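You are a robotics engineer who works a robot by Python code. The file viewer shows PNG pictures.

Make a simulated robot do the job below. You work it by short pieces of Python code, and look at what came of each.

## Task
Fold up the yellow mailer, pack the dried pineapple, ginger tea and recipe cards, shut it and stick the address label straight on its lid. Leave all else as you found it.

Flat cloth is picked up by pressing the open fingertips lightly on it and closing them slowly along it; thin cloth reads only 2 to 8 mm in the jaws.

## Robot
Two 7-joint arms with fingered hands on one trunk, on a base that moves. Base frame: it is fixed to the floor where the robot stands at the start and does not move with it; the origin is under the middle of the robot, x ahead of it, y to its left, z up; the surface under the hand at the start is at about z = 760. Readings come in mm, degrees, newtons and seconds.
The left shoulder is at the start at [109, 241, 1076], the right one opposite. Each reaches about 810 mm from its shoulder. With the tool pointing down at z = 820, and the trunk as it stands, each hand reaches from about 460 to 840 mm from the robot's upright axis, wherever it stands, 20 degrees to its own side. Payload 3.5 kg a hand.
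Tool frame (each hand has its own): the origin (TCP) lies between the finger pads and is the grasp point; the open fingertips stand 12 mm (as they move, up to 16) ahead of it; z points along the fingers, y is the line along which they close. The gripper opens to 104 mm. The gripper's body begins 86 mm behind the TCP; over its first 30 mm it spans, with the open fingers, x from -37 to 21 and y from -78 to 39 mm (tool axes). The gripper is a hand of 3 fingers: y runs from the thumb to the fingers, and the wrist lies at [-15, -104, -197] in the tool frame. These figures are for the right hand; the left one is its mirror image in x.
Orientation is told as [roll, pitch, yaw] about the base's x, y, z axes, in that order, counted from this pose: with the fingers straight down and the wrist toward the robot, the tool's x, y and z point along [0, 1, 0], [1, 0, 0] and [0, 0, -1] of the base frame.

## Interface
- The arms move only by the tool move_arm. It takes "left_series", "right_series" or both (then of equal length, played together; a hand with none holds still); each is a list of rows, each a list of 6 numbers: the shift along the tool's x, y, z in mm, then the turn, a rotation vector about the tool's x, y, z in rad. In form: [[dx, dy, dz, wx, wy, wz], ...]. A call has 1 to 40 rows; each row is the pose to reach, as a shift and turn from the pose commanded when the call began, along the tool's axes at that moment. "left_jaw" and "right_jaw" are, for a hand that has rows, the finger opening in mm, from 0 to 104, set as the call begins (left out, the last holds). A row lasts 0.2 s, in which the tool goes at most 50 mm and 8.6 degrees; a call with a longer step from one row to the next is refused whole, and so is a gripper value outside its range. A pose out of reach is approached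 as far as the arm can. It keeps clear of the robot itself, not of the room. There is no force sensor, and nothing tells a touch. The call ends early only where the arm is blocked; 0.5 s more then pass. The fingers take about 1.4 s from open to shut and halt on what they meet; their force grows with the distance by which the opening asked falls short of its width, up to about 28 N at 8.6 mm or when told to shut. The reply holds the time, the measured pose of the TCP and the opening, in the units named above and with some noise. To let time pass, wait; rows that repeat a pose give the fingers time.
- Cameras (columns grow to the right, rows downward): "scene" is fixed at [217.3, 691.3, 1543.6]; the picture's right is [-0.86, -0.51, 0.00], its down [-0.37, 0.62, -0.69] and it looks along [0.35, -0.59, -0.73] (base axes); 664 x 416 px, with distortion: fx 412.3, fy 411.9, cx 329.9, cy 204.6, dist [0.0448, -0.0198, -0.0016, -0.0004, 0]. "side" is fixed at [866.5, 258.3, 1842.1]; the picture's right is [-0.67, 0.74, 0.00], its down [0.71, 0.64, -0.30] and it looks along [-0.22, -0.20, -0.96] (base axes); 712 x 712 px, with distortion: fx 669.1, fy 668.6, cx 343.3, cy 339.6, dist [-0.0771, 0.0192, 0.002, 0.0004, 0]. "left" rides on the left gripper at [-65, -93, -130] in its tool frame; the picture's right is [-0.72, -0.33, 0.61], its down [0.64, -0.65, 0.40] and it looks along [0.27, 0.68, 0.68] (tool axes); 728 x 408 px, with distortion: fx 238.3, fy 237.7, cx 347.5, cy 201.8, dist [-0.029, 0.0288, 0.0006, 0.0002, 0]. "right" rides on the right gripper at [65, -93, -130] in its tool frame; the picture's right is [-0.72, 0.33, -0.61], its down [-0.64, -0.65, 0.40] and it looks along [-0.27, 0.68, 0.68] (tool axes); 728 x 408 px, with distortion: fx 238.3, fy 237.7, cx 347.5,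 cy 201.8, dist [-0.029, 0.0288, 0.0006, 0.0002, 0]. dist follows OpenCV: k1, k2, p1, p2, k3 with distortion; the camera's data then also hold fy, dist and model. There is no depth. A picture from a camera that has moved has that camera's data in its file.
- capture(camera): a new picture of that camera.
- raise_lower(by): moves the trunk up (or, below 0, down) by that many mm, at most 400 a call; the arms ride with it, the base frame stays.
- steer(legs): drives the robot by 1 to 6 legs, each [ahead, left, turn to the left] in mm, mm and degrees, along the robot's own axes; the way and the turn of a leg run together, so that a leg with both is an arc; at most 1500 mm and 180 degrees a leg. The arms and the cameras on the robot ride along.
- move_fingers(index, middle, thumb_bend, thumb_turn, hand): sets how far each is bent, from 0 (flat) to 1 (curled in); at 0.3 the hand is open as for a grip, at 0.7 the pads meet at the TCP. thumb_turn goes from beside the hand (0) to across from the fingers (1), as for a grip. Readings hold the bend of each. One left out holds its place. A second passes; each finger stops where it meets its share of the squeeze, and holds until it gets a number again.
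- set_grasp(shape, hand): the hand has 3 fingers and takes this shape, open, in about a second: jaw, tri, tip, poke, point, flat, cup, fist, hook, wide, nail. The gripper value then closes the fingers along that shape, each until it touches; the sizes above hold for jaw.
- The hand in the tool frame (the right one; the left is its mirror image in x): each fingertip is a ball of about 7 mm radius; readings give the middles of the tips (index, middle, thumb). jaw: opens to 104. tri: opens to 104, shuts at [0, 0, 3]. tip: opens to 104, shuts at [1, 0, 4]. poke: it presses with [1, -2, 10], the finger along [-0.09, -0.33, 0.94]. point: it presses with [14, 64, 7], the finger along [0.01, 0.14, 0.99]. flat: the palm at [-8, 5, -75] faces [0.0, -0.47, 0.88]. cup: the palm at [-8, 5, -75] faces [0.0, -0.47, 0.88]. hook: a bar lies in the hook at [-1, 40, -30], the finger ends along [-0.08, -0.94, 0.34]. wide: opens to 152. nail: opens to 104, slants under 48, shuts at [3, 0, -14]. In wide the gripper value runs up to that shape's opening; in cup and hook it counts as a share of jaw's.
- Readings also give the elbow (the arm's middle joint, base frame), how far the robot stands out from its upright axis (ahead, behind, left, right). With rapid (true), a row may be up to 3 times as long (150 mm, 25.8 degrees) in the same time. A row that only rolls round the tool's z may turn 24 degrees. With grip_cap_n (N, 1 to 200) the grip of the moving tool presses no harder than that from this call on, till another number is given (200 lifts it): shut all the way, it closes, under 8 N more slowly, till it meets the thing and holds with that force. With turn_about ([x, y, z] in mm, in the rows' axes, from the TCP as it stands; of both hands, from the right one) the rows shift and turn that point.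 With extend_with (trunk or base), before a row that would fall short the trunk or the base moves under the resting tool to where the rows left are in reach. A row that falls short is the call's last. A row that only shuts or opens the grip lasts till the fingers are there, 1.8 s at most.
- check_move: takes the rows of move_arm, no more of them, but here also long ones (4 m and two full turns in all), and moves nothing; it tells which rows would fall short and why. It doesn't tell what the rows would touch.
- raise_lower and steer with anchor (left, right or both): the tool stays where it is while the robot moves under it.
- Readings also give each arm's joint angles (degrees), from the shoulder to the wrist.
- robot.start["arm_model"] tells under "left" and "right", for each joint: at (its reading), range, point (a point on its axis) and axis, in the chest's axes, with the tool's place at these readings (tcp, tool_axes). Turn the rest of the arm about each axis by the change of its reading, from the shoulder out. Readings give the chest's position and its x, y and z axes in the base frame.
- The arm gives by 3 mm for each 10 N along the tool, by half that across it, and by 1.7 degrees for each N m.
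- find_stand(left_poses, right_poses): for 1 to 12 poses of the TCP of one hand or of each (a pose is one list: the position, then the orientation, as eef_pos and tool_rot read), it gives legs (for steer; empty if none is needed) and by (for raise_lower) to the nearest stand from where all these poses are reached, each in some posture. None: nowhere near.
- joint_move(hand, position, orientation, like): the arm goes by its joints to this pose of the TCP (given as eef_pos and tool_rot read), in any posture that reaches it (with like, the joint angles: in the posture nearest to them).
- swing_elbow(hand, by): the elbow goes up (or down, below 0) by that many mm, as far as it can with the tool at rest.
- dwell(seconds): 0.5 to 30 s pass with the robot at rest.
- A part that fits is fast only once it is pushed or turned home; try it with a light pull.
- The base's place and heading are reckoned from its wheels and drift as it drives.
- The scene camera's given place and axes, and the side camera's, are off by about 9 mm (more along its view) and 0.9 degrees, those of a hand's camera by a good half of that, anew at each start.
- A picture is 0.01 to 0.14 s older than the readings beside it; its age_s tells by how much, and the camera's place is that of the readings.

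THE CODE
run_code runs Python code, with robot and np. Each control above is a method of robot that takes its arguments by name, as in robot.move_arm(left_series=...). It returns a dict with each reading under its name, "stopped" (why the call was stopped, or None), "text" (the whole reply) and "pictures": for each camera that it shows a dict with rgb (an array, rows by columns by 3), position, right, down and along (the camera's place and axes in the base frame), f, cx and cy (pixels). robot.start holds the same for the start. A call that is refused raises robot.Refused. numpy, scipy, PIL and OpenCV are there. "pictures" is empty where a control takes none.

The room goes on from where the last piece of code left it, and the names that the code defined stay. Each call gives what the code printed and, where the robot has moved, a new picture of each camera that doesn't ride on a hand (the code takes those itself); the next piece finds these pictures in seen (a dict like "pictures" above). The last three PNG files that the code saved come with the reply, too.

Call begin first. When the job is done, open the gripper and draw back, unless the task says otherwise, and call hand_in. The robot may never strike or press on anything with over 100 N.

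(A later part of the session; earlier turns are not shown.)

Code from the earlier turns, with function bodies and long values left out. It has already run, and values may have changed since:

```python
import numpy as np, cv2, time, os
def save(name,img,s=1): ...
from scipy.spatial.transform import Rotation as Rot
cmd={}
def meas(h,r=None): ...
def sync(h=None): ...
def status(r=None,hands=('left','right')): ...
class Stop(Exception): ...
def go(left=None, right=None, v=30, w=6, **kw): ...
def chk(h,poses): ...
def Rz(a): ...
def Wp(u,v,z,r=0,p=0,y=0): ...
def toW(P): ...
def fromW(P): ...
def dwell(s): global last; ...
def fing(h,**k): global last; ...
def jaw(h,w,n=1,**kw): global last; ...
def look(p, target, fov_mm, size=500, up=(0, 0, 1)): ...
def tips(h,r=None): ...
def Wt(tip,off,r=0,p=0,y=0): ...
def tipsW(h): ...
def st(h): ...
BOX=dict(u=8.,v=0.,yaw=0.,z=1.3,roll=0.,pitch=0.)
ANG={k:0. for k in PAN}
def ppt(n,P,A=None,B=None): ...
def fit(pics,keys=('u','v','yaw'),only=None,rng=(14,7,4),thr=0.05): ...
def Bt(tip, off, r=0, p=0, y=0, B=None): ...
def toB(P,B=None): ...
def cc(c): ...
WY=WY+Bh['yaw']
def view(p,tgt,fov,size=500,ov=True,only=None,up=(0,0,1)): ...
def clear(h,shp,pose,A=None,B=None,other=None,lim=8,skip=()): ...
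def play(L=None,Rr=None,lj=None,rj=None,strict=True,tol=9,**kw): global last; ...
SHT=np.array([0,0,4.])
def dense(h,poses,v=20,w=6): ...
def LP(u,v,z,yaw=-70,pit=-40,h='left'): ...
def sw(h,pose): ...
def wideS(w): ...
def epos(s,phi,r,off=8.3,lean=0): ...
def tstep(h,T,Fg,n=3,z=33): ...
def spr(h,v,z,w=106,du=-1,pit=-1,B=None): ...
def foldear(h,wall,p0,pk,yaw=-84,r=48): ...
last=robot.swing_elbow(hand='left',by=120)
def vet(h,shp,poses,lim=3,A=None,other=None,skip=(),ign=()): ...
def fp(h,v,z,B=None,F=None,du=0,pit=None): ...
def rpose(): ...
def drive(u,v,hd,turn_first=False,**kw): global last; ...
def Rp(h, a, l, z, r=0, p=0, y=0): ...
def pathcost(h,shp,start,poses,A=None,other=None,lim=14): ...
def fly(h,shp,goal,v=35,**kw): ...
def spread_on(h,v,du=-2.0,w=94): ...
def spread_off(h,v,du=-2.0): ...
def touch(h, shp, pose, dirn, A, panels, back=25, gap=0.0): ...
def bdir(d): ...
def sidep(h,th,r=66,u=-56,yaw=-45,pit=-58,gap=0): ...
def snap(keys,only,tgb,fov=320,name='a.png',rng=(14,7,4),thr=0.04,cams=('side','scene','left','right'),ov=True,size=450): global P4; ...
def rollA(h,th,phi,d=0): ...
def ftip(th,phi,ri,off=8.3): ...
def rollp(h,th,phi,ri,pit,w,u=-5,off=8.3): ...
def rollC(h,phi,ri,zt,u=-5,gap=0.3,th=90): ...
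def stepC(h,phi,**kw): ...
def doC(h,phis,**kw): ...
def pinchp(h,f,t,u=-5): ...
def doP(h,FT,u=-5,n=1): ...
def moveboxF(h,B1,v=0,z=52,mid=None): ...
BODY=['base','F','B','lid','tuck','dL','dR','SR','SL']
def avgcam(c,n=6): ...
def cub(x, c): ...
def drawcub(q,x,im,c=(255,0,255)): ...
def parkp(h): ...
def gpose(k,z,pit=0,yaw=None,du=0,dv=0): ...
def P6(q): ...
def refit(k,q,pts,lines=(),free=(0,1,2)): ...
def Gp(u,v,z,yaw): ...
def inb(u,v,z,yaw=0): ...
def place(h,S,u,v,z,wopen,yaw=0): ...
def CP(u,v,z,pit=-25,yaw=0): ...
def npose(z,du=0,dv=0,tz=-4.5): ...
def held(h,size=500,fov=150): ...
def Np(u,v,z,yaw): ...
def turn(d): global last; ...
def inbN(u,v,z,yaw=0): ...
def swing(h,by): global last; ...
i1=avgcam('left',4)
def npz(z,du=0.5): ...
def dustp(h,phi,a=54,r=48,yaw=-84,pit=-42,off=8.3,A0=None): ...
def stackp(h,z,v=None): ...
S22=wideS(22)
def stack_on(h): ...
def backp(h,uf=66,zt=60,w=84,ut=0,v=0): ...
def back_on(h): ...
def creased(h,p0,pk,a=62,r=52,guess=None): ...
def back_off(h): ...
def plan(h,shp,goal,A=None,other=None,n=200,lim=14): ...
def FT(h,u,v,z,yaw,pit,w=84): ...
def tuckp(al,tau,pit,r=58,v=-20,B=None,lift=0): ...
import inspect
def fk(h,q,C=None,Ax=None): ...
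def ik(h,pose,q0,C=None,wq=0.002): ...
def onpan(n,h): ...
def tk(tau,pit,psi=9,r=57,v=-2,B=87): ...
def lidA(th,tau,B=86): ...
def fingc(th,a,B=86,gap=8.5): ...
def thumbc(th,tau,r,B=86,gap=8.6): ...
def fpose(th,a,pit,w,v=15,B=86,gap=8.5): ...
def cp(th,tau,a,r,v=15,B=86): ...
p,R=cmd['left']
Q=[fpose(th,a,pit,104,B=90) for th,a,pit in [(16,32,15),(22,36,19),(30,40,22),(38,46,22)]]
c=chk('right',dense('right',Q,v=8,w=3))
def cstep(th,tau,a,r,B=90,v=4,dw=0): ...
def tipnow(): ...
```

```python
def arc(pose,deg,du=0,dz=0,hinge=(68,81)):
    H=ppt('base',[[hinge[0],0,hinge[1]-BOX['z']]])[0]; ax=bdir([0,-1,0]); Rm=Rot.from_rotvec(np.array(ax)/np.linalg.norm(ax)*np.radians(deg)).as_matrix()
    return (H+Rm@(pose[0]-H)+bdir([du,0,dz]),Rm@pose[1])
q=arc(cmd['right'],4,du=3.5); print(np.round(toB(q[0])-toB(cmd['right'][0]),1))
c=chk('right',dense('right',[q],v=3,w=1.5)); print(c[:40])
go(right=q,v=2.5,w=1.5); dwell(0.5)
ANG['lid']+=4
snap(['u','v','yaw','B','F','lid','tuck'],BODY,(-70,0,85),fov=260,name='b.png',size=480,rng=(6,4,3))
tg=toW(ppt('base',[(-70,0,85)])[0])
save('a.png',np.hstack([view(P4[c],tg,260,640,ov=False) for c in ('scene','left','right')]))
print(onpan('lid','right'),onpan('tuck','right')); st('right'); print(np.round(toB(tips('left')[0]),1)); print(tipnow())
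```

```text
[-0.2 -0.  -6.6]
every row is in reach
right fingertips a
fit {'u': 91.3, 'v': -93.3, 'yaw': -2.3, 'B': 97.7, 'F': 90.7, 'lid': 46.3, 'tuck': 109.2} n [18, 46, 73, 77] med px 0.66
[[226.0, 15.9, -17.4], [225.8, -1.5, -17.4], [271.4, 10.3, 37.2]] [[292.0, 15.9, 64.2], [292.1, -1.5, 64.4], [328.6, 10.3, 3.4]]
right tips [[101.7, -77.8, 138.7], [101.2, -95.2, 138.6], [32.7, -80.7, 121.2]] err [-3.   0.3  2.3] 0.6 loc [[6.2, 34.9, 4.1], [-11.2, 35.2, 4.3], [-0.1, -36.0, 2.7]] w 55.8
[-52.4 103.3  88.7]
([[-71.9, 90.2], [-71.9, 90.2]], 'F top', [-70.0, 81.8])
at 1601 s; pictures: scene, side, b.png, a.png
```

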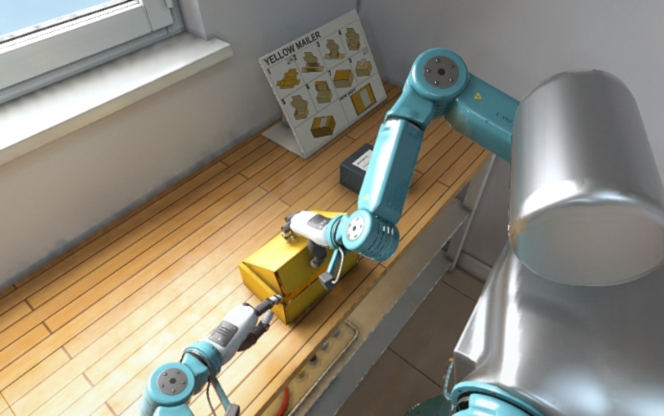

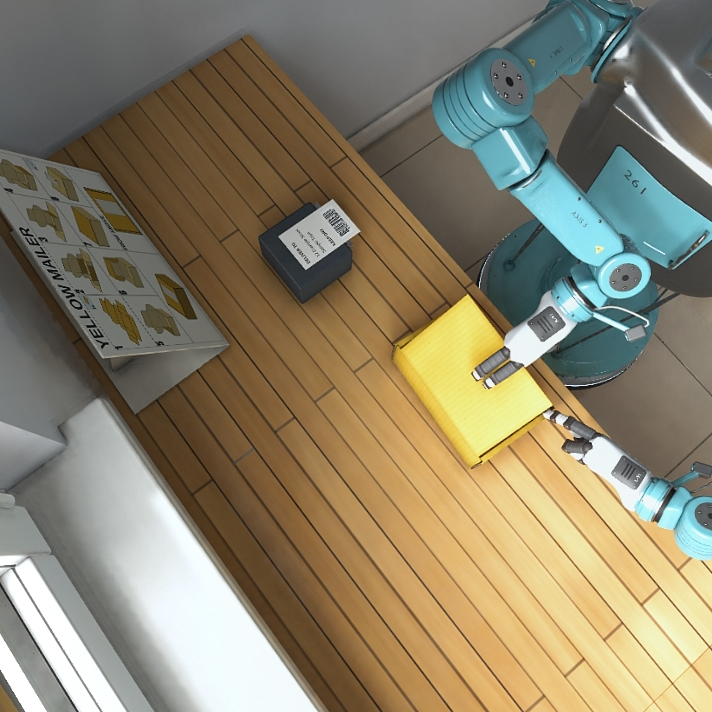

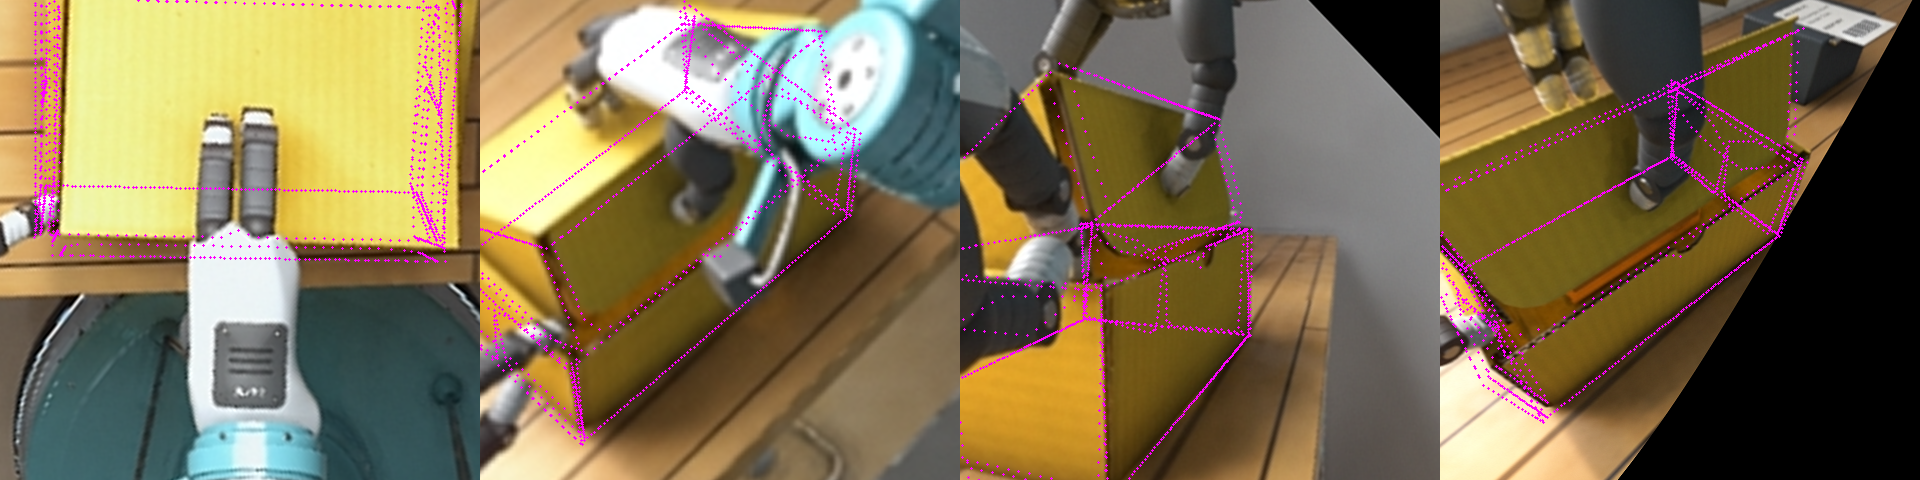

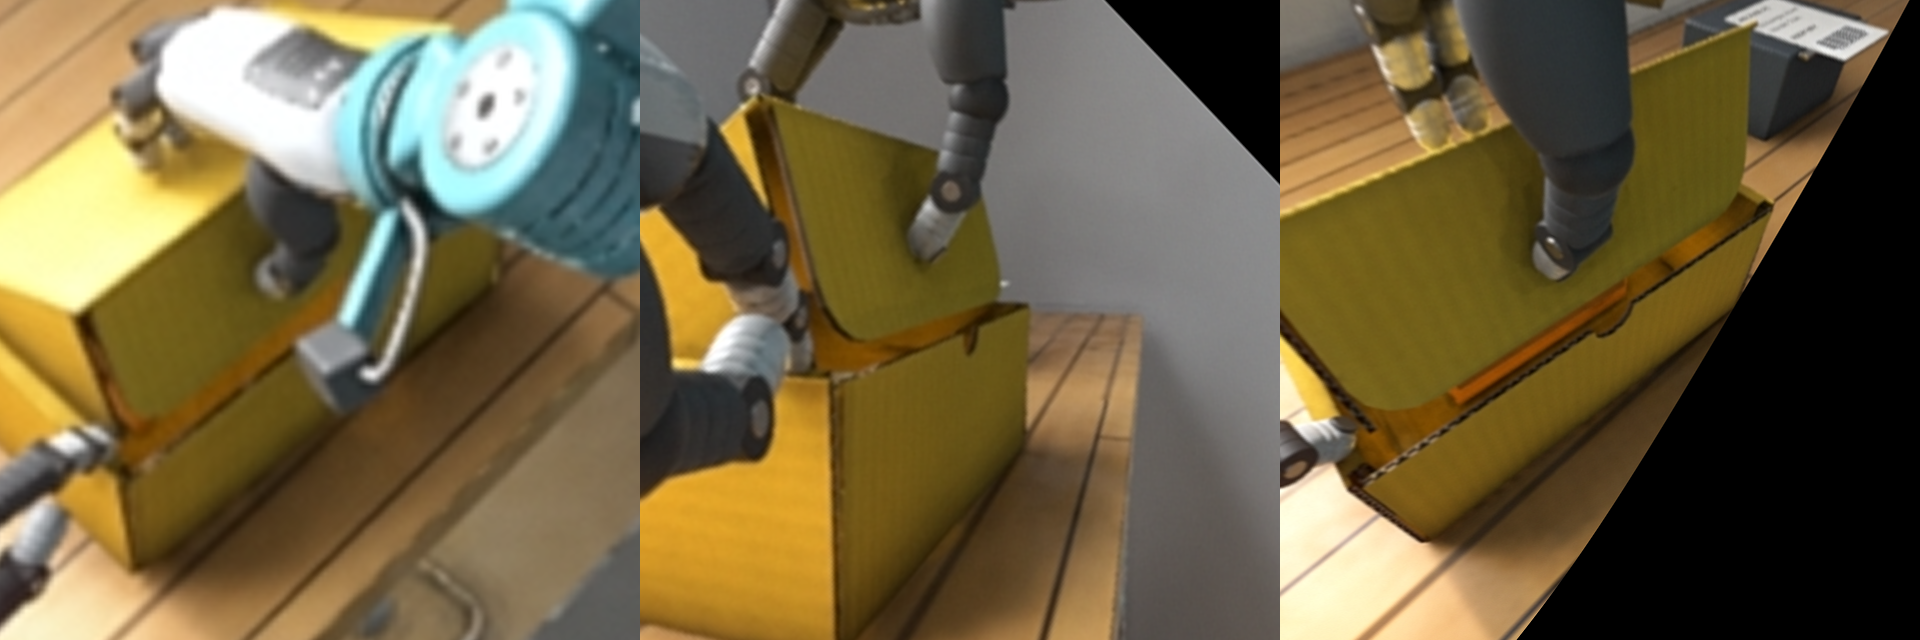

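```python
VL=look(P4['left'],fromW(tg),260,640); VR=look(P4['right'],fromW(tg),260,640)
def vray(q,x,y): 
    d=q['along']+(x-q['cx'])/q['f']*q['right']+(y-q['cy'])/q['f']*q['down']; return d/np.linalg.norm(d)
def line2(qa,pa,qb,pb):
    n=np.cross(vray(qa,*pa[0]),vray(qa,*pa[1])); out=[]
    for x in pb:
        d=vray(qb,*x); t=(qa['position']-qb['position'])@n/(d@n); out.append(np.round(toW(qb['position']+t*d),1))
    return out
print('tuck',line2(VL,[(245,340),(350,305)],VR,[(160,403),(440,228)]))
print('F',line2(VL,[(200,378),(385,310)],VR,[(85,485),(485,210)]))
print(toW(VL['position']),toW(VR['position']))
BOX.update(u=96,v=-98.3,yaw=-2.5); ANG.update(F=86,B=92,lid=53,tuck=110)
fit(list(P4.values()),keys=['u','v','yaw'],only=['base','SL','SR'],rng=(4,3))
fit(list(P4.values()),keys=['B','lid','tuck'],only=['lid','tuck','B'],rng=(8,4,3))
fit(list(P4.values()),keys=['F'],only=['F'],rng=(4,3))
print(onpan('lid','right'),onpan('tuck','right')); print(tipnow())
save('b.png',np.hstack([view(P4[c],tg,300,480,ov=True,up=(Rz(WY)@[1,0,0] if c=='side' else (0,0,1))) for c in P4]))
```

```text
tuck [array([ 33.4, -23.4,  85. ]), array([  23. , -170.6,   86.6])]
F [array([25.9, 10. , 81.8]), array([  21.4, -209.8,   77. ])]
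[-59.36574884 179.7273266  120.72945734] [-62.38065362 -13.2191687  233.62967668]
fit {'u': 98.3, 'v': -100.7, 'yaw': -1.6} n [0, 4, 3, 4] med px 0.1
fit {'B': 97.1, 'lid': 48.1, 'tuck': 113.0} n [2, 15, 35, 38] med px 0.69
fit {'F': 85.7} n [9, 15, 26, 30] med px 0.93
[[232.0, 23.0, -14.4], [231.9, 5.6, -14.3], [278.6, 18.1, 39.2]] [[296.6, 23.0, 57.2], [296.8, 5.6, 57.2], [327.8, 18.1, -6.7]]
([[-66.5, 86.4], [-66.5, 86.4]], 'F top', [-77.1, 81.6])
at 1601 s; pictures: b.png
```

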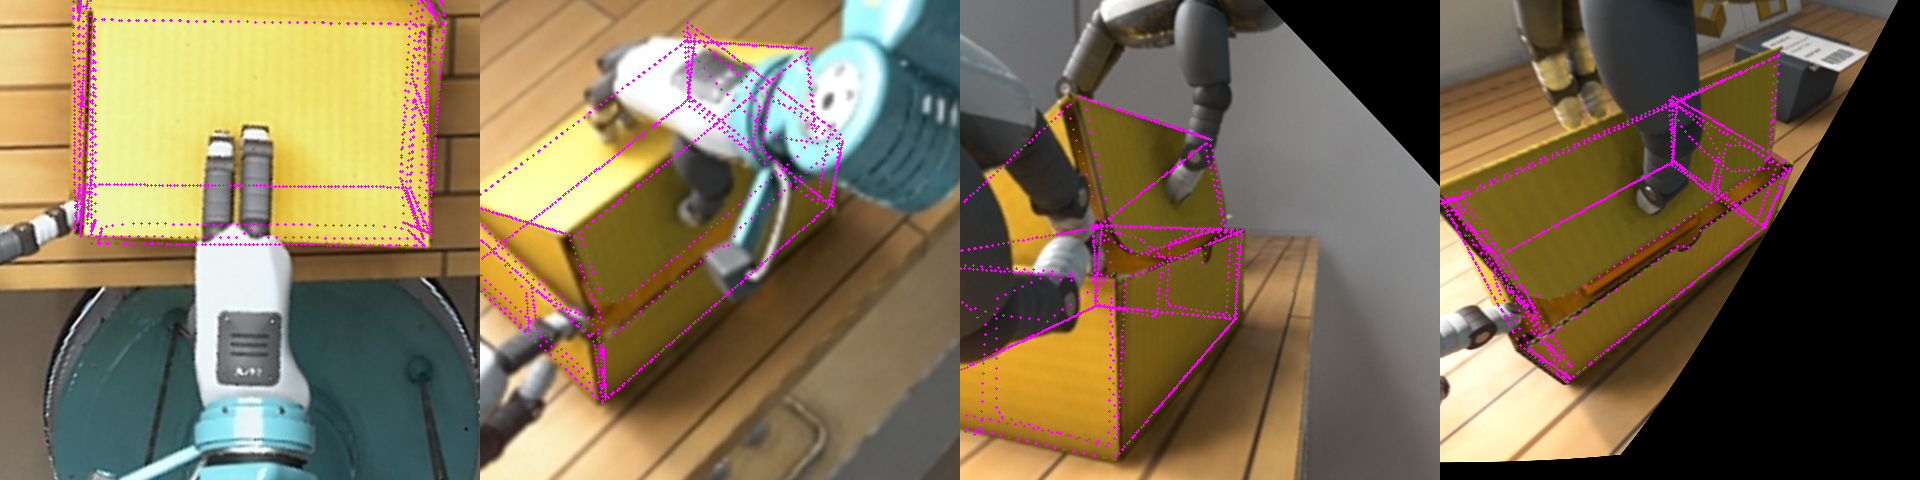

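```python
def about(pose,P,deg):
    ax=np.array(bdir([0,-1,0])); Rm=Rot.from_rotvec(ax/np.linalg.norm(ax)*np.radians(deg)).as_matrix(); return (P+Rm@(pose[0]-P),Rm@pose[1])
def thumbpos(pose,w=56): return pose[0]+pose[1]@[0,-(7.6+w/2),2.8]
q1=arc(cmd['right'],4.5,du=0,hinge=(64,81)); q1=about(q1,thumbpos(q1),-4)
q2=arc(q1,4,du=-1,hinge=(64,81)); q2=about(q2,thumbpos(q2),-1.5)
for q in (cmd['right'],q1,q2): print(np.round(toB(thumbpos(q)),1),np.round(toB(q[0]+q[1]@[0,34.6,4]),1))
c=chk('right',dense('right',[q1,q2],v=3,w=1.5)); print(c[:40])
go(right=q1,v=2.5,w=1.5); dwell(0.5); st('right')
PA={c:cc(c) for c in ('left','right')}
go(right=q2,v=2.5,w=1.5); dwell(0.5); st('right')
P4={c:cc(c) for c in ('side','scene','left','right')}
save('a.png',np.hstack([view(p_,tg,260,480,ov=False) for p_ in (PA['left'],PA['right'],P4['left'],P4['right'])]))
```

```text
[-62.5  17.9 118.6] [  5.3  16.7 136.8]
[-65.1  17.9 108.6] [  2.5  16.7 127.3]
[-67.7  17.9  99.5] [ -1.   16.7 121.2]
every row is in reach
right fingertips a
right tips [[100.9, -76.9, 129.9], [100.2, -94.3, 130.0], [32.2, -79.9, 112.3]] err [-1.1  1.1  3. ] 0.8 loc [[6.2, 34.9, 4.1], [-11.2, 35.1, 4.1], [-0.1, -35.8, 2.4]] w 56.0
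right tips [[98.3, -76.7, 122.8], [96.5, -94.4, 122.4], [29.5, -80.1, 101.0]] err [-1.3  0.9  1.2] 0.1 loc [[6.5, 36.1, 4.0], [-11.2, 35.1, 4.1], [-0.1, -35.8, 2.4]] w 56.9
at 1605 s; pictures: scene, side, a.png
```

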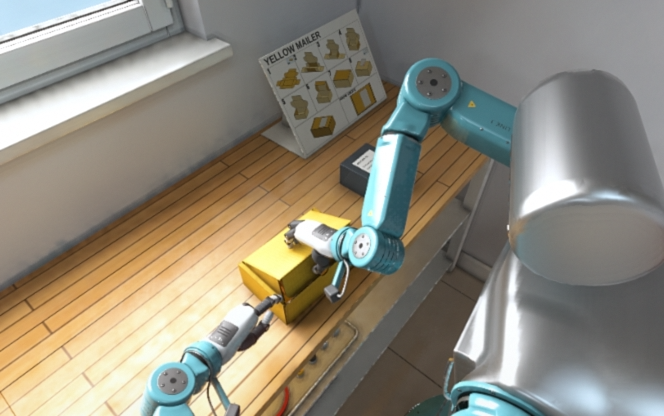

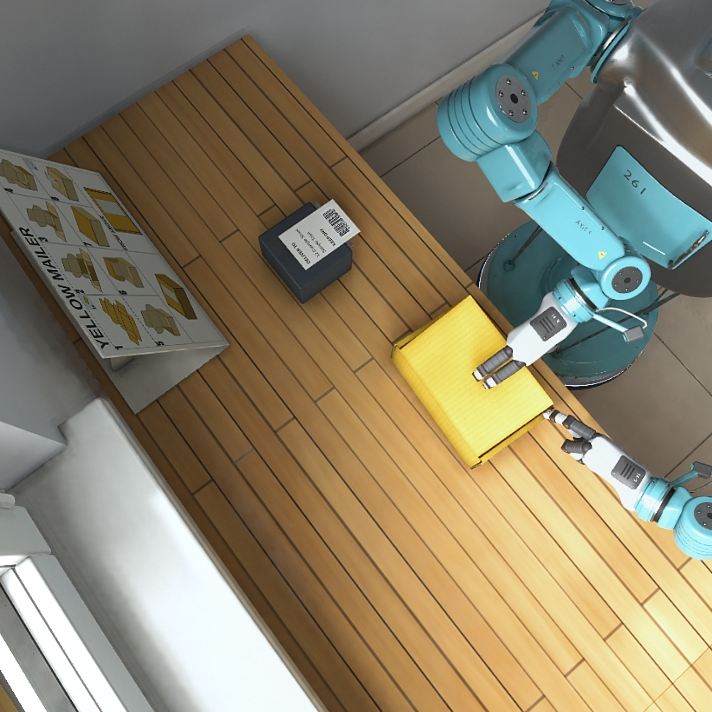

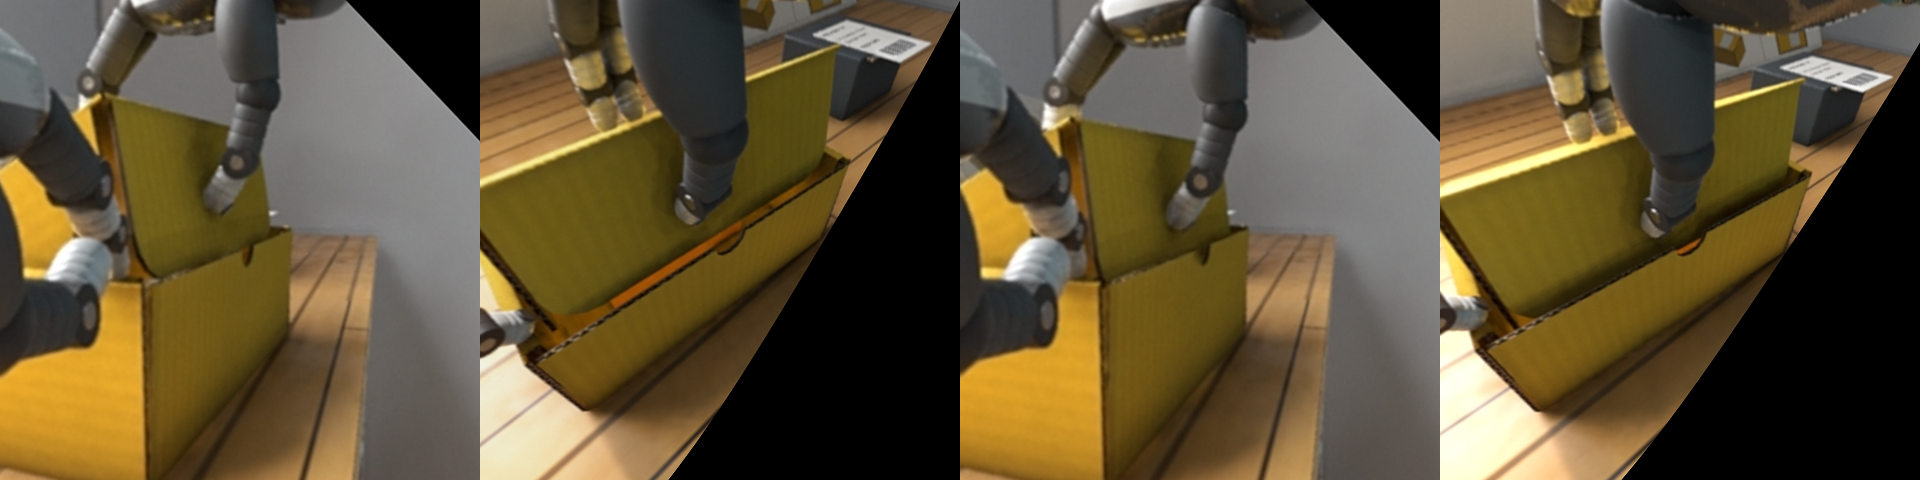

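```python
q3=about(q2,thumbpos(q2),-4.5); q3=(q3[0]+bdir([-4.5,0,-5]),q3[1])
print(np.round(toB(thumbpos(q3)),1),np.round(toB(q3[0]+q3[1]@[0,34.6,4]),1))
c=chk('right',dense('right',[q3],v=3,w=1.5)); print(c[:40])
go(right=q3,v=2.5,w=1.5); dwell(0.5); st('right')
PA={c:cc(c) for c in ('left','right')}
print(last['right_bend'])
fing('right',thumb_bend=0.42); st('right')
fing('right',thumb_bend=0.3); st('right')
P4={c:cc(c) for c in ('side','scene','left','right')}
save('a.png',np.hstack([view(p_,tg,260,480,ov=False) for p_ in (PA['left'],PA['right'],P4['left'],P4['right'])]))
```

```text
[-72.2  17.9  94.5] [ -4.   16.7 110.9]
every row is in reach
right fingertips a
right tips [[94.6, -78.0, 112.8], [93.6, -95.0, 112.3], [25.5, -80.5, 95.2]] err [-1.   0.3  1.6] 0.1 loc [[5.7, 35.2, 3.8], [-11.3, 34.9, 4.2], [0.0, -35.9, 3.7]] w 55.8
[0.49, 0.48, 0.49, 1.0]
right tips [[95.8, -78.5, 113.7], [96.2, -95.4, 113.5], [16.6, -81.9, 95.3]] err [ 0.2 -0.2  2.6] 0.3 loc [[5.7, 35.2, 3.8], [-11.1, 36.3, 4.2], [-1.4, -45.9, 2.2]] w 65.9
right tips [[95.7, -78.5, 113.7], [96.1, -95.4, 113.5], [3.1, -83.4, 93.0]] err [ 0.1 -0.2  2.6] 0.3 loc [[5.7, 35.2, 3.8], [-11.1, 36.3, 4.2], [-3.5, -59.3, 1.2]] w 79.4
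at 1609 s; pictures: scene, side, a.png
```

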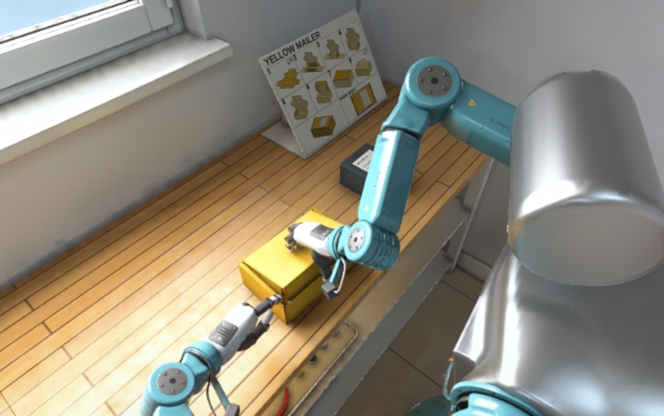

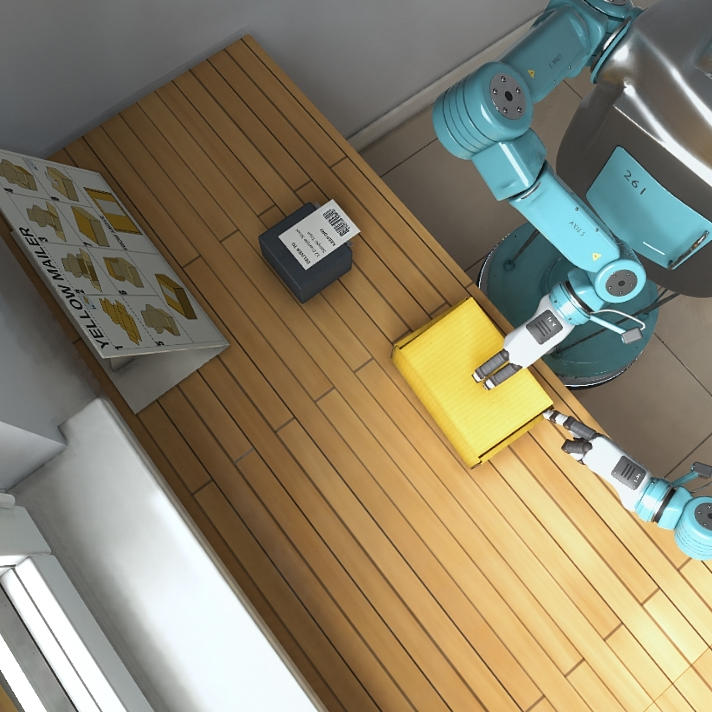

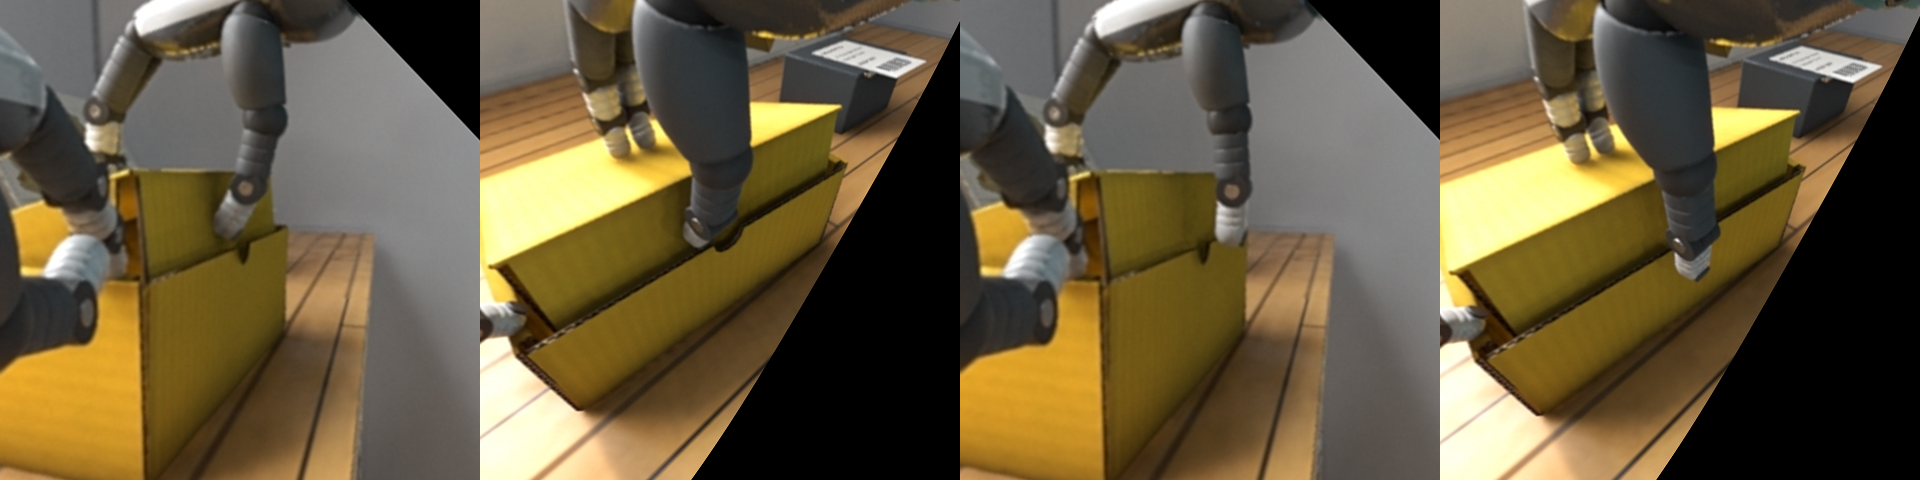

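```python
p,R=cmd['left']
go(left=[(p+bdir([0,2,9]),R),(p+bdir([0,30,22]),R),(p+bdir([-10,90,45]),R)],v=8)
def fpose2(u,z,pit,v=17): return Bt((u,v,z),(0,35.5,4),0,pit,-1)
print(np.round(toB(cmd['right'][0]+cmd['right'][1]@[0,35.5,4]),1),last['right_tool_rot'])
Q=[fpose2(-7,104,-12),fpose2(-9,97,-12),fpose2(-10,92,-12)]
c=chk('right',dense('right',Q,v=3,w=1.5)); print(c[:40])
go(right=Q,v=2.5,w=1.5); dwell(0.5); st('right')
ANG.update(B=90,lid=88,tuck=90)
P4={c:cc(c) for c in ('side','scene','left','right')}
tg=toW(ppt('base',[(-10,0,70)])[0])
save('a.png',np.hstack([view(P4[c],tg,300,480,ov=False,up=(Rz(WY)@[1,0,0] if c=='side' else (0,0,1))) for c in P4]))
```

```text
[ -3.1  16.7 111.1] [0.1, -14.2, -13.6]
every row is in reach
right fingertips a
right tips [[87.3, -77.5, 92.3], [88.7, -94.6, 92.2], [-6.1, -82.0, 75.9]] err [-1.4  0.5  0.5] 0.5 loc [[5.7, 35.2, 3.8], [-11.3, 37.3, 4.4], [-3.5, -59.3, 1.2]] w 79.6
at 1615 s; pictures: scene, side, a.png
```

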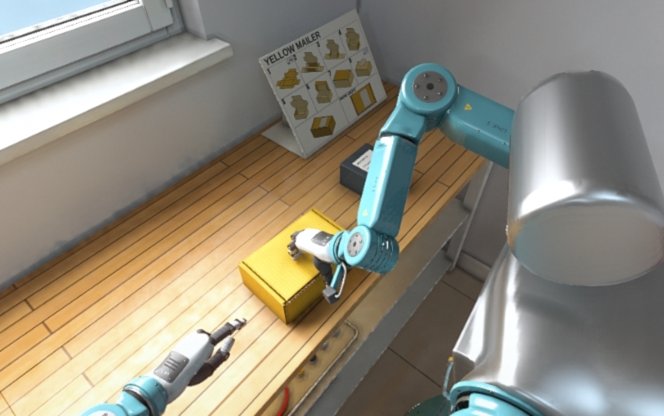

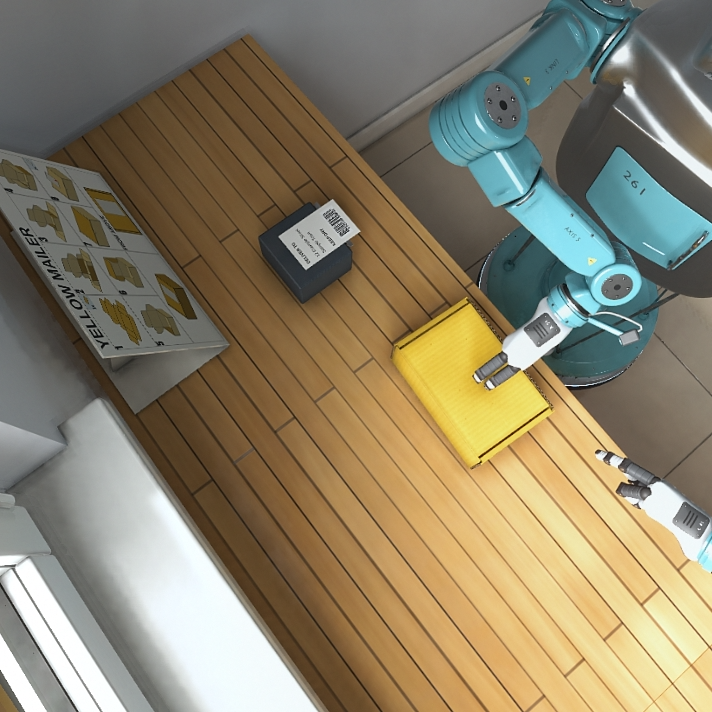

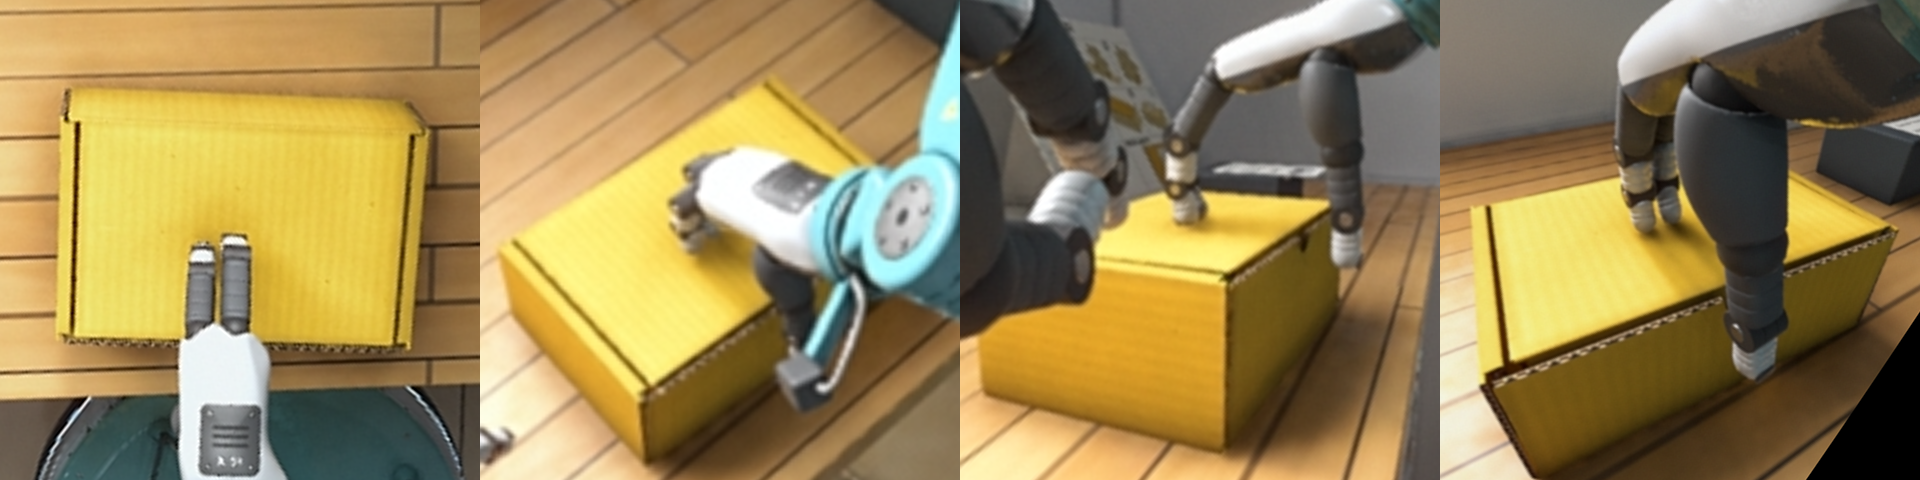

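```python
for z in (89.5,87.5,85.5,84):
    go(right=fpose2(-10,z,-12),v=2,w=1.5); dwell(0.5); e=meas('right')[0][2]-cmd['right'][0][2]
    print(z,np.round(tipsW('right')[:2,2],1),round(e,1))
    if e>2.5: break
dwell(3)
PA={c:cc(c) for c in ('left','right')}
go(right=fpose2(-10,100,-12),v=1.5); dwell(1.0); st('right')
go(right=fpose2(-15,135,-12),v=6); dwell(2.0)
P4={c:cc(c) for c in ('side','scene','left','right')}
save('a.png',np.hstack([view(p_,tg,300,480,ov=False) for p_ in (PA['left'],PA['right'],P4['left'],P4['right'])]))
```

```text
89.5 [91.3 91.8] 2.0
87.5 [90.1 90.6] 2.7
right tips [[88.7, -77.2, 100.7], [88.0, -93.0, 100.7], [-4.7, -81.7, 84.4]] err [-0.   0.7  0.9] 0.6 loc [[5.7, 35.2, 3.8], [-10.1, 35.3, 3.8], [-3.5, -59.3, 1.2]] w 79.6
at 1627 s; pictures: scene, side, a.png
```

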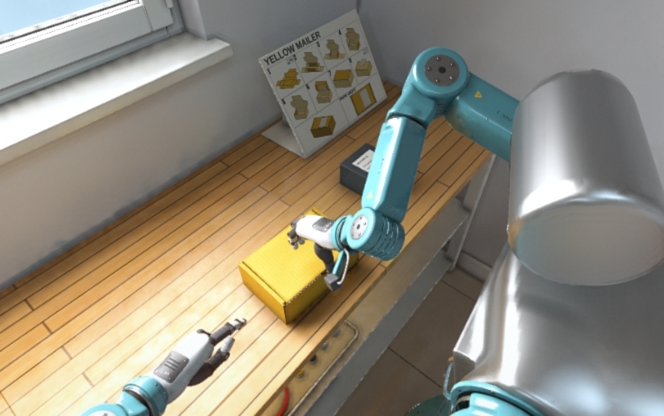

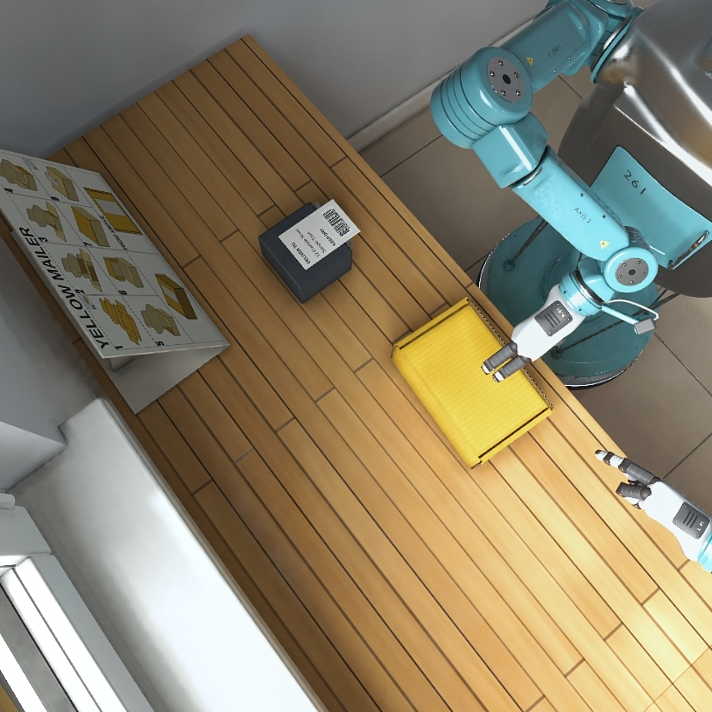

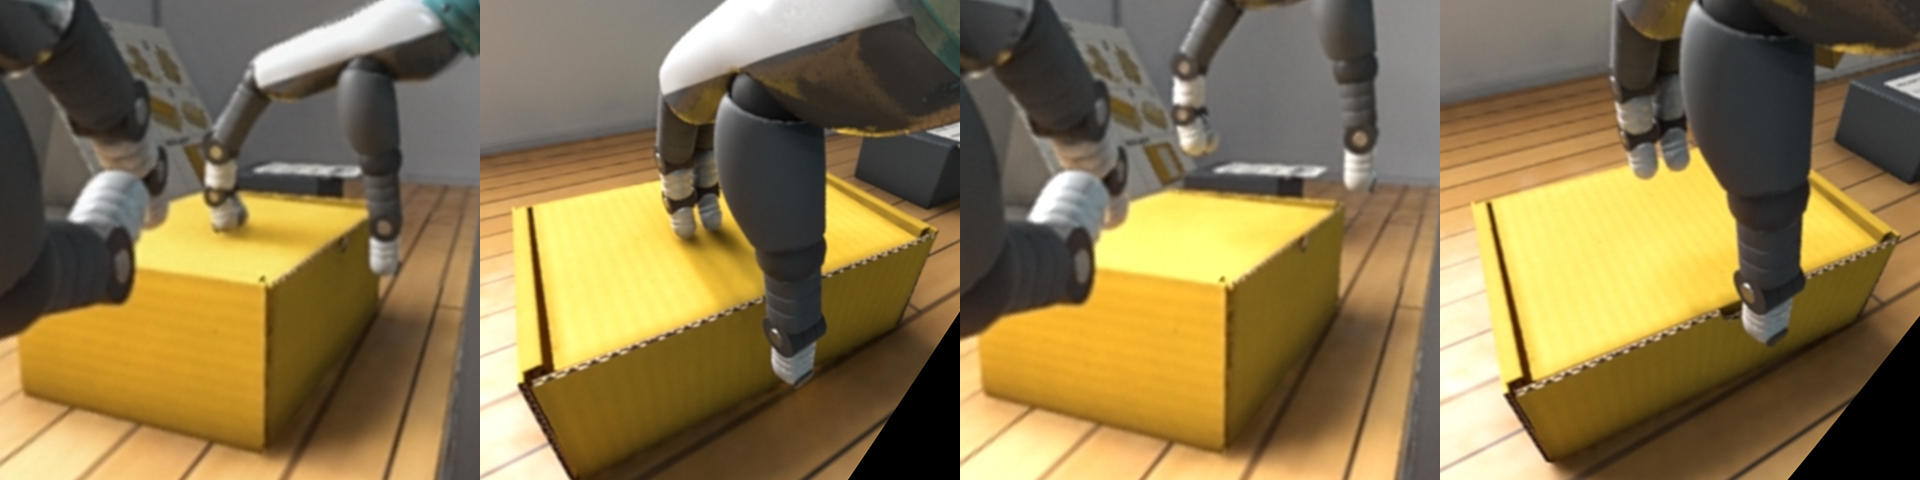

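```python
ANG.update(B=91,lid=89.5,tuck=88,F=87)
go(right=fpose2(-15,190,-12),v=15)
jaw('right',60); dwell(0.5)
S60=wideS(60)
q=Wp(-5,-455,165,0,-5,0); print(sw('right',q))
fly('right',S60,q,lim=20)
status()
i1=avgcam('right') if 'avgcam' in globals() else cc('right')
save('a.png',np.hstack([view(i1,(140,-440,86),220,700,ov=False),view(cc('side'),(140,-440,86),220,700,ov=False,up=Rz(WY)@[1,0,0])]))
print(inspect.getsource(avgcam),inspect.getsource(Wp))
```

```text
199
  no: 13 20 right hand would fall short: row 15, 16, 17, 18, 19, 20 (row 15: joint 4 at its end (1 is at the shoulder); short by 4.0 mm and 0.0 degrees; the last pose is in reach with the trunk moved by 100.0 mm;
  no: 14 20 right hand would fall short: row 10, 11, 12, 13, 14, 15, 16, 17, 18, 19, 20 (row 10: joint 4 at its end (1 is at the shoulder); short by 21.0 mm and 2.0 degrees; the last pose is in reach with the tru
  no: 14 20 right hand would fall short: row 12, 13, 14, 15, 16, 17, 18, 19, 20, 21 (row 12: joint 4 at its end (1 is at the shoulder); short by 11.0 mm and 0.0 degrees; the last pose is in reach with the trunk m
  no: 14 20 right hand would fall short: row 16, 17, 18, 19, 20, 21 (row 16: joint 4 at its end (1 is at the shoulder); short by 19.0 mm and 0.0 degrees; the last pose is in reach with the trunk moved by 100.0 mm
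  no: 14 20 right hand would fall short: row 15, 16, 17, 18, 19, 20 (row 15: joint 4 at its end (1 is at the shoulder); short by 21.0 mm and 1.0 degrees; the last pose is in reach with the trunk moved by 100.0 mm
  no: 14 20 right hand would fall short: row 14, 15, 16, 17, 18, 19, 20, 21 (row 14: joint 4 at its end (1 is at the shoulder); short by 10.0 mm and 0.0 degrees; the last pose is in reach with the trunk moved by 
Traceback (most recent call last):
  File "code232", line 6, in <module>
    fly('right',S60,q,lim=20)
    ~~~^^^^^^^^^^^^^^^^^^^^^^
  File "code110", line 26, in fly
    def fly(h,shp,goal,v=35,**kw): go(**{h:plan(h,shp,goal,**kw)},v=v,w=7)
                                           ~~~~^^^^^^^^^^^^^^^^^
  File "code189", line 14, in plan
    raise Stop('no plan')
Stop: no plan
at 1630 s; pictures: scene, side
```

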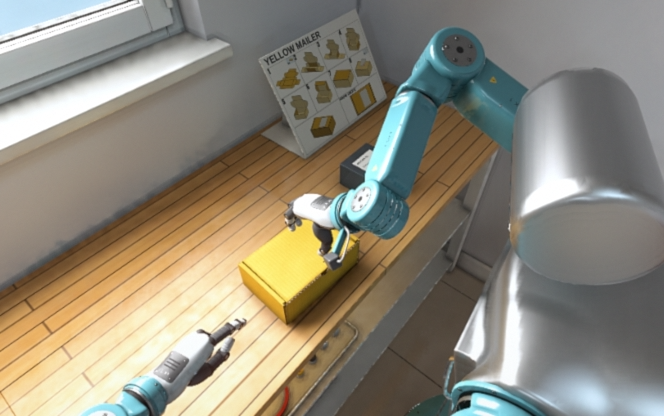

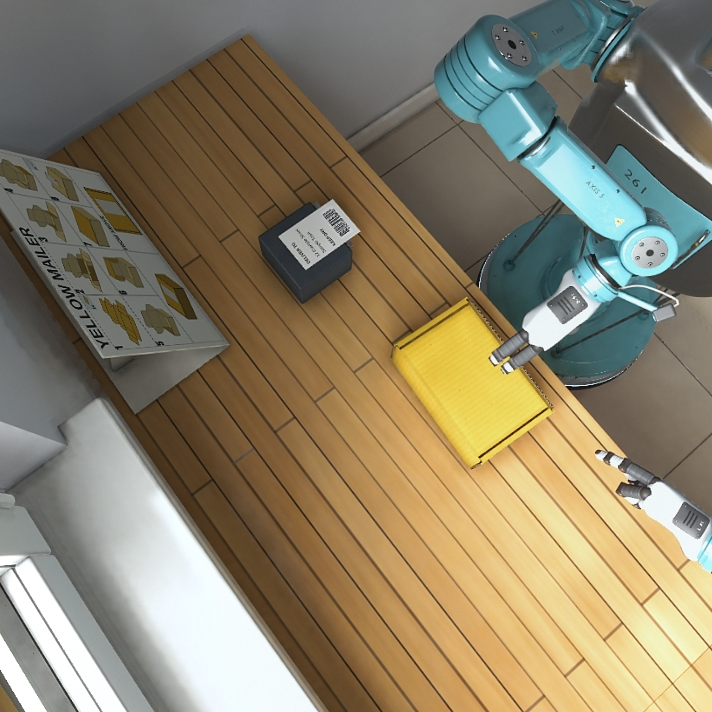

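```python
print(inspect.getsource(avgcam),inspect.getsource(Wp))
status()
C=np.array(last['chest position']); Ax=np.array(last['chest axes']); print('shoulder',toW(C+np.array([20,-240.5,0])@Ax))
poses={'look':Wt((10,-443,170),SHT,0,-60,0),'pre':Wt((50,-443,98),SHT,0,-75,0),'pick':Wt((93,-443,86),SHT,0,-75,0),'up':Wt((40,-443,150),SHT,0,-75,0),'mid':Wt((40,-280,150),SHT,0,-75,0),'over':Wt((48,-118,135),SHT,0,-75,-2),'place':Wt((48,-118,105),SHT,0,-80,-2)}
for q0 in ([34,12,-64,121,-84,-62,73],[9,47,19,120,106,-66,-46],[0,30,0,120,0,-60,0]):
    q=np.array(q0,float); print('start',q0)
    for k,ps in poses.items():
        q,e=ik('right',ps,q,wq=0.01); print(' ',k,sw('right',ps),np.round(q),round(e,1),'elbow',np.round(toW(fk('right',q)[2][3][0])))
for k,ps in poses.items(): print(k,clear('right',S22,ps,lim=20))
```

```text
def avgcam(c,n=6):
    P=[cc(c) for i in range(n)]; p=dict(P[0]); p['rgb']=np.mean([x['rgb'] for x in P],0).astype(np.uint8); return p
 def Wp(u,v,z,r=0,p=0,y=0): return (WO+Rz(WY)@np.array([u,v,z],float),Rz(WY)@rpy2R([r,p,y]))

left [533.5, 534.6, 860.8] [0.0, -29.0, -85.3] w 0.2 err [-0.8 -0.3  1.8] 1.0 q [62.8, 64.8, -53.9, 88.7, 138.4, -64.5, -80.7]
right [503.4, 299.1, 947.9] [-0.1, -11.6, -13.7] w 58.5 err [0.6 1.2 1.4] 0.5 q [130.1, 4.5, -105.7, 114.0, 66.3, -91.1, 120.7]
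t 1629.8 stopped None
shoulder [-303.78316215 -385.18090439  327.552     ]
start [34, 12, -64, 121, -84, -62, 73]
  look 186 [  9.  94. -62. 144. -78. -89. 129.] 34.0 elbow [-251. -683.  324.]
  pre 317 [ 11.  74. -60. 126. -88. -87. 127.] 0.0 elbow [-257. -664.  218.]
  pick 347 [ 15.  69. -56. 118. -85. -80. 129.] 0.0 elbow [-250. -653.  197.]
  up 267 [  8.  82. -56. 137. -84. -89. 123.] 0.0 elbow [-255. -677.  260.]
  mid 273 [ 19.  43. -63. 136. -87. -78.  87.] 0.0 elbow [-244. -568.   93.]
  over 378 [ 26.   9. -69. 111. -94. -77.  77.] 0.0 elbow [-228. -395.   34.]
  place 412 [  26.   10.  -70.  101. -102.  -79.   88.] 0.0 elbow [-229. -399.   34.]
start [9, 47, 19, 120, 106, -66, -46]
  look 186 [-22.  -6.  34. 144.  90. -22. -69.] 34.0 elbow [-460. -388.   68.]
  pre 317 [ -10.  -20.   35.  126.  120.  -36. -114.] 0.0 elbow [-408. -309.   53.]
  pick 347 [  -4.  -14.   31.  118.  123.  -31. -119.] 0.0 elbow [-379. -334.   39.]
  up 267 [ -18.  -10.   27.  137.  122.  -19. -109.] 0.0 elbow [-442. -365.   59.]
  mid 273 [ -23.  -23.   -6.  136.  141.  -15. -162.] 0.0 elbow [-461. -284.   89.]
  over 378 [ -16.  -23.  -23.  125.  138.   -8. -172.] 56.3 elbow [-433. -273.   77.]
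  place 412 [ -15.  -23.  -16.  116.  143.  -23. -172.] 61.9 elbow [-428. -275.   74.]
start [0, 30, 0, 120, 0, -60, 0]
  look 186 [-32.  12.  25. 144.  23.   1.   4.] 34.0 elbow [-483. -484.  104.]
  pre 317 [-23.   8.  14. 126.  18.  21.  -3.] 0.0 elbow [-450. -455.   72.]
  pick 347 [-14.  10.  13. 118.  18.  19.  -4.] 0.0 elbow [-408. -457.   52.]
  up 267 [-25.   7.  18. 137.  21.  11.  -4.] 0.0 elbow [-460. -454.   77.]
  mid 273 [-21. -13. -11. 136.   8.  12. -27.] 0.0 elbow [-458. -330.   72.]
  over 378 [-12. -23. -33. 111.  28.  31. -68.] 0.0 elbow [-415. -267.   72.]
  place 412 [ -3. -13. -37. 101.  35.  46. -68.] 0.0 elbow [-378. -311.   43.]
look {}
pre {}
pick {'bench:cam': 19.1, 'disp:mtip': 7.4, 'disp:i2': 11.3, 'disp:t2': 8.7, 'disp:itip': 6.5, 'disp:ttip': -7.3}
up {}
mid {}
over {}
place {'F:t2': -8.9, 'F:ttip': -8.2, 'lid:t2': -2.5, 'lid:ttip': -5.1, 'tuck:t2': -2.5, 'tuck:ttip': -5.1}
at 1630 s; pictures: none, as the robot has not moved
```

```python
print(rpose())
last=robot.steer(legs=[[-90.,0.,0.]]); sync(); print(np.round(rpose(),1),last['stopped'])
q=Wt((10,-270,235),SHT,0,-40,0); print(sw('right',q))
fly('right',S60,q,lim=25); status(hands=('right',))
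print(toW(np.array(last['right_elbow'])))
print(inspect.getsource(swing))
```

```text
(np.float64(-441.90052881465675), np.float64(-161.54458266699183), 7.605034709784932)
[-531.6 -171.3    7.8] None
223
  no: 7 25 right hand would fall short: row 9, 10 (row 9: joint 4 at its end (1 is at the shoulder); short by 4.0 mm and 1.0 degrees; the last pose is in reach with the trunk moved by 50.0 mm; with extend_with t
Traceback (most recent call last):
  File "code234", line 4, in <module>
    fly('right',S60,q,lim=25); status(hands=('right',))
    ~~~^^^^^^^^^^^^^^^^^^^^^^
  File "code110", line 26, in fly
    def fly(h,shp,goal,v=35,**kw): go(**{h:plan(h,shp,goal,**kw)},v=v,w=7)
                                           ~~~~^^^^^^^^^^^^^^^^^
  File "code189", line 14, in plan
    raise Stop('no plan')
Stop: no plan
at 1631 s; pictures: scene, side
```

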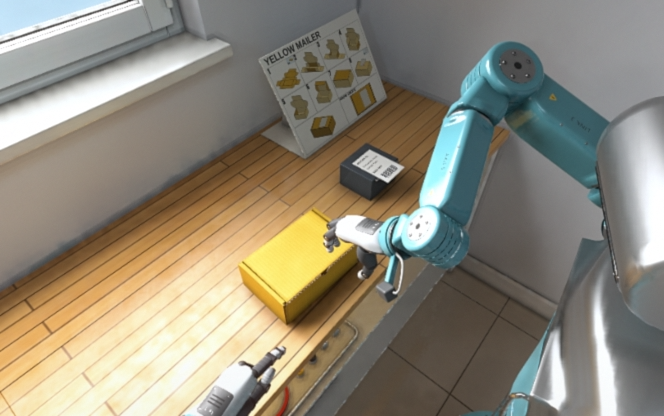

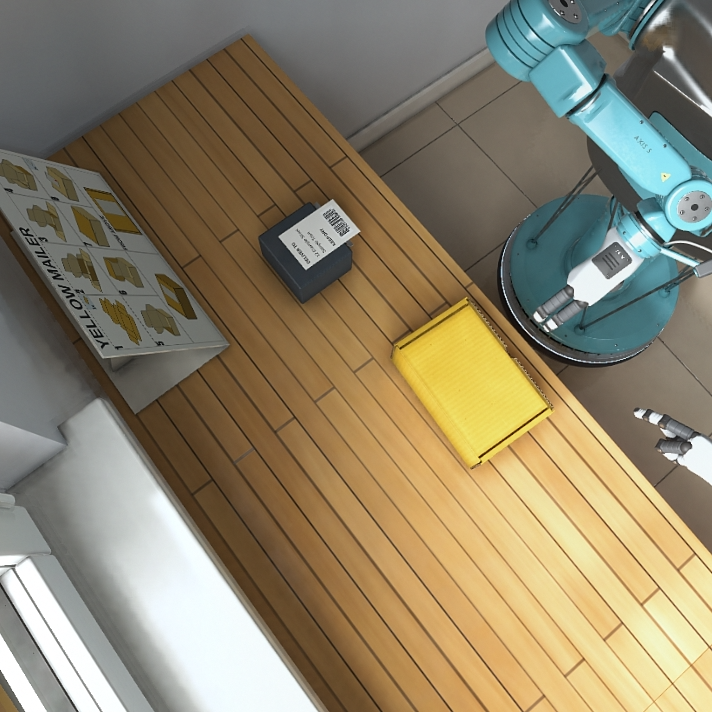

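```python
q=Wt((140,-290,205),SHT,0,-42,0); print(sw('right',q))
fly('right',S60,q,lim=25); status(hands=('right',))
print(toW(np.array(last['right_elbow'])))
qq=np.array(last['right_joint angles'])
for s in ([34,12,-64,121,-84,-62,73],[60,20,-60,120,-30,-90,40]):
    x,e=ik('right',q,np.array(s,float),wq=0.01); print(np.round(x),e,np.round(toW(fk('right',x)[2][3][0])))
```

```text
336
plan right 1 legs, cost 9 min clear 25
right [550.3, 76.0, 967.9] [-0.3, -41.8, -10.5] w 58.5 err [-0.6 -0.5 -0.1] 0.4 q [125.2, 43.2, -123.8, 121.5, 10.5, -76.8, 111.9]
t 1633.4 stopped None
[-141.75316305 -552.31874868  396.6       ]
[ 53.  30. -35. 121.  -8. -78.  49.] 0.005206016460919075 [-187. -509.  131.]
[ 54.  32. -37. 121.  -8. -79.  51.] 0.001774660817507252 [-185. -514.  137.]
at 1633 s; pictures: scene, side
```

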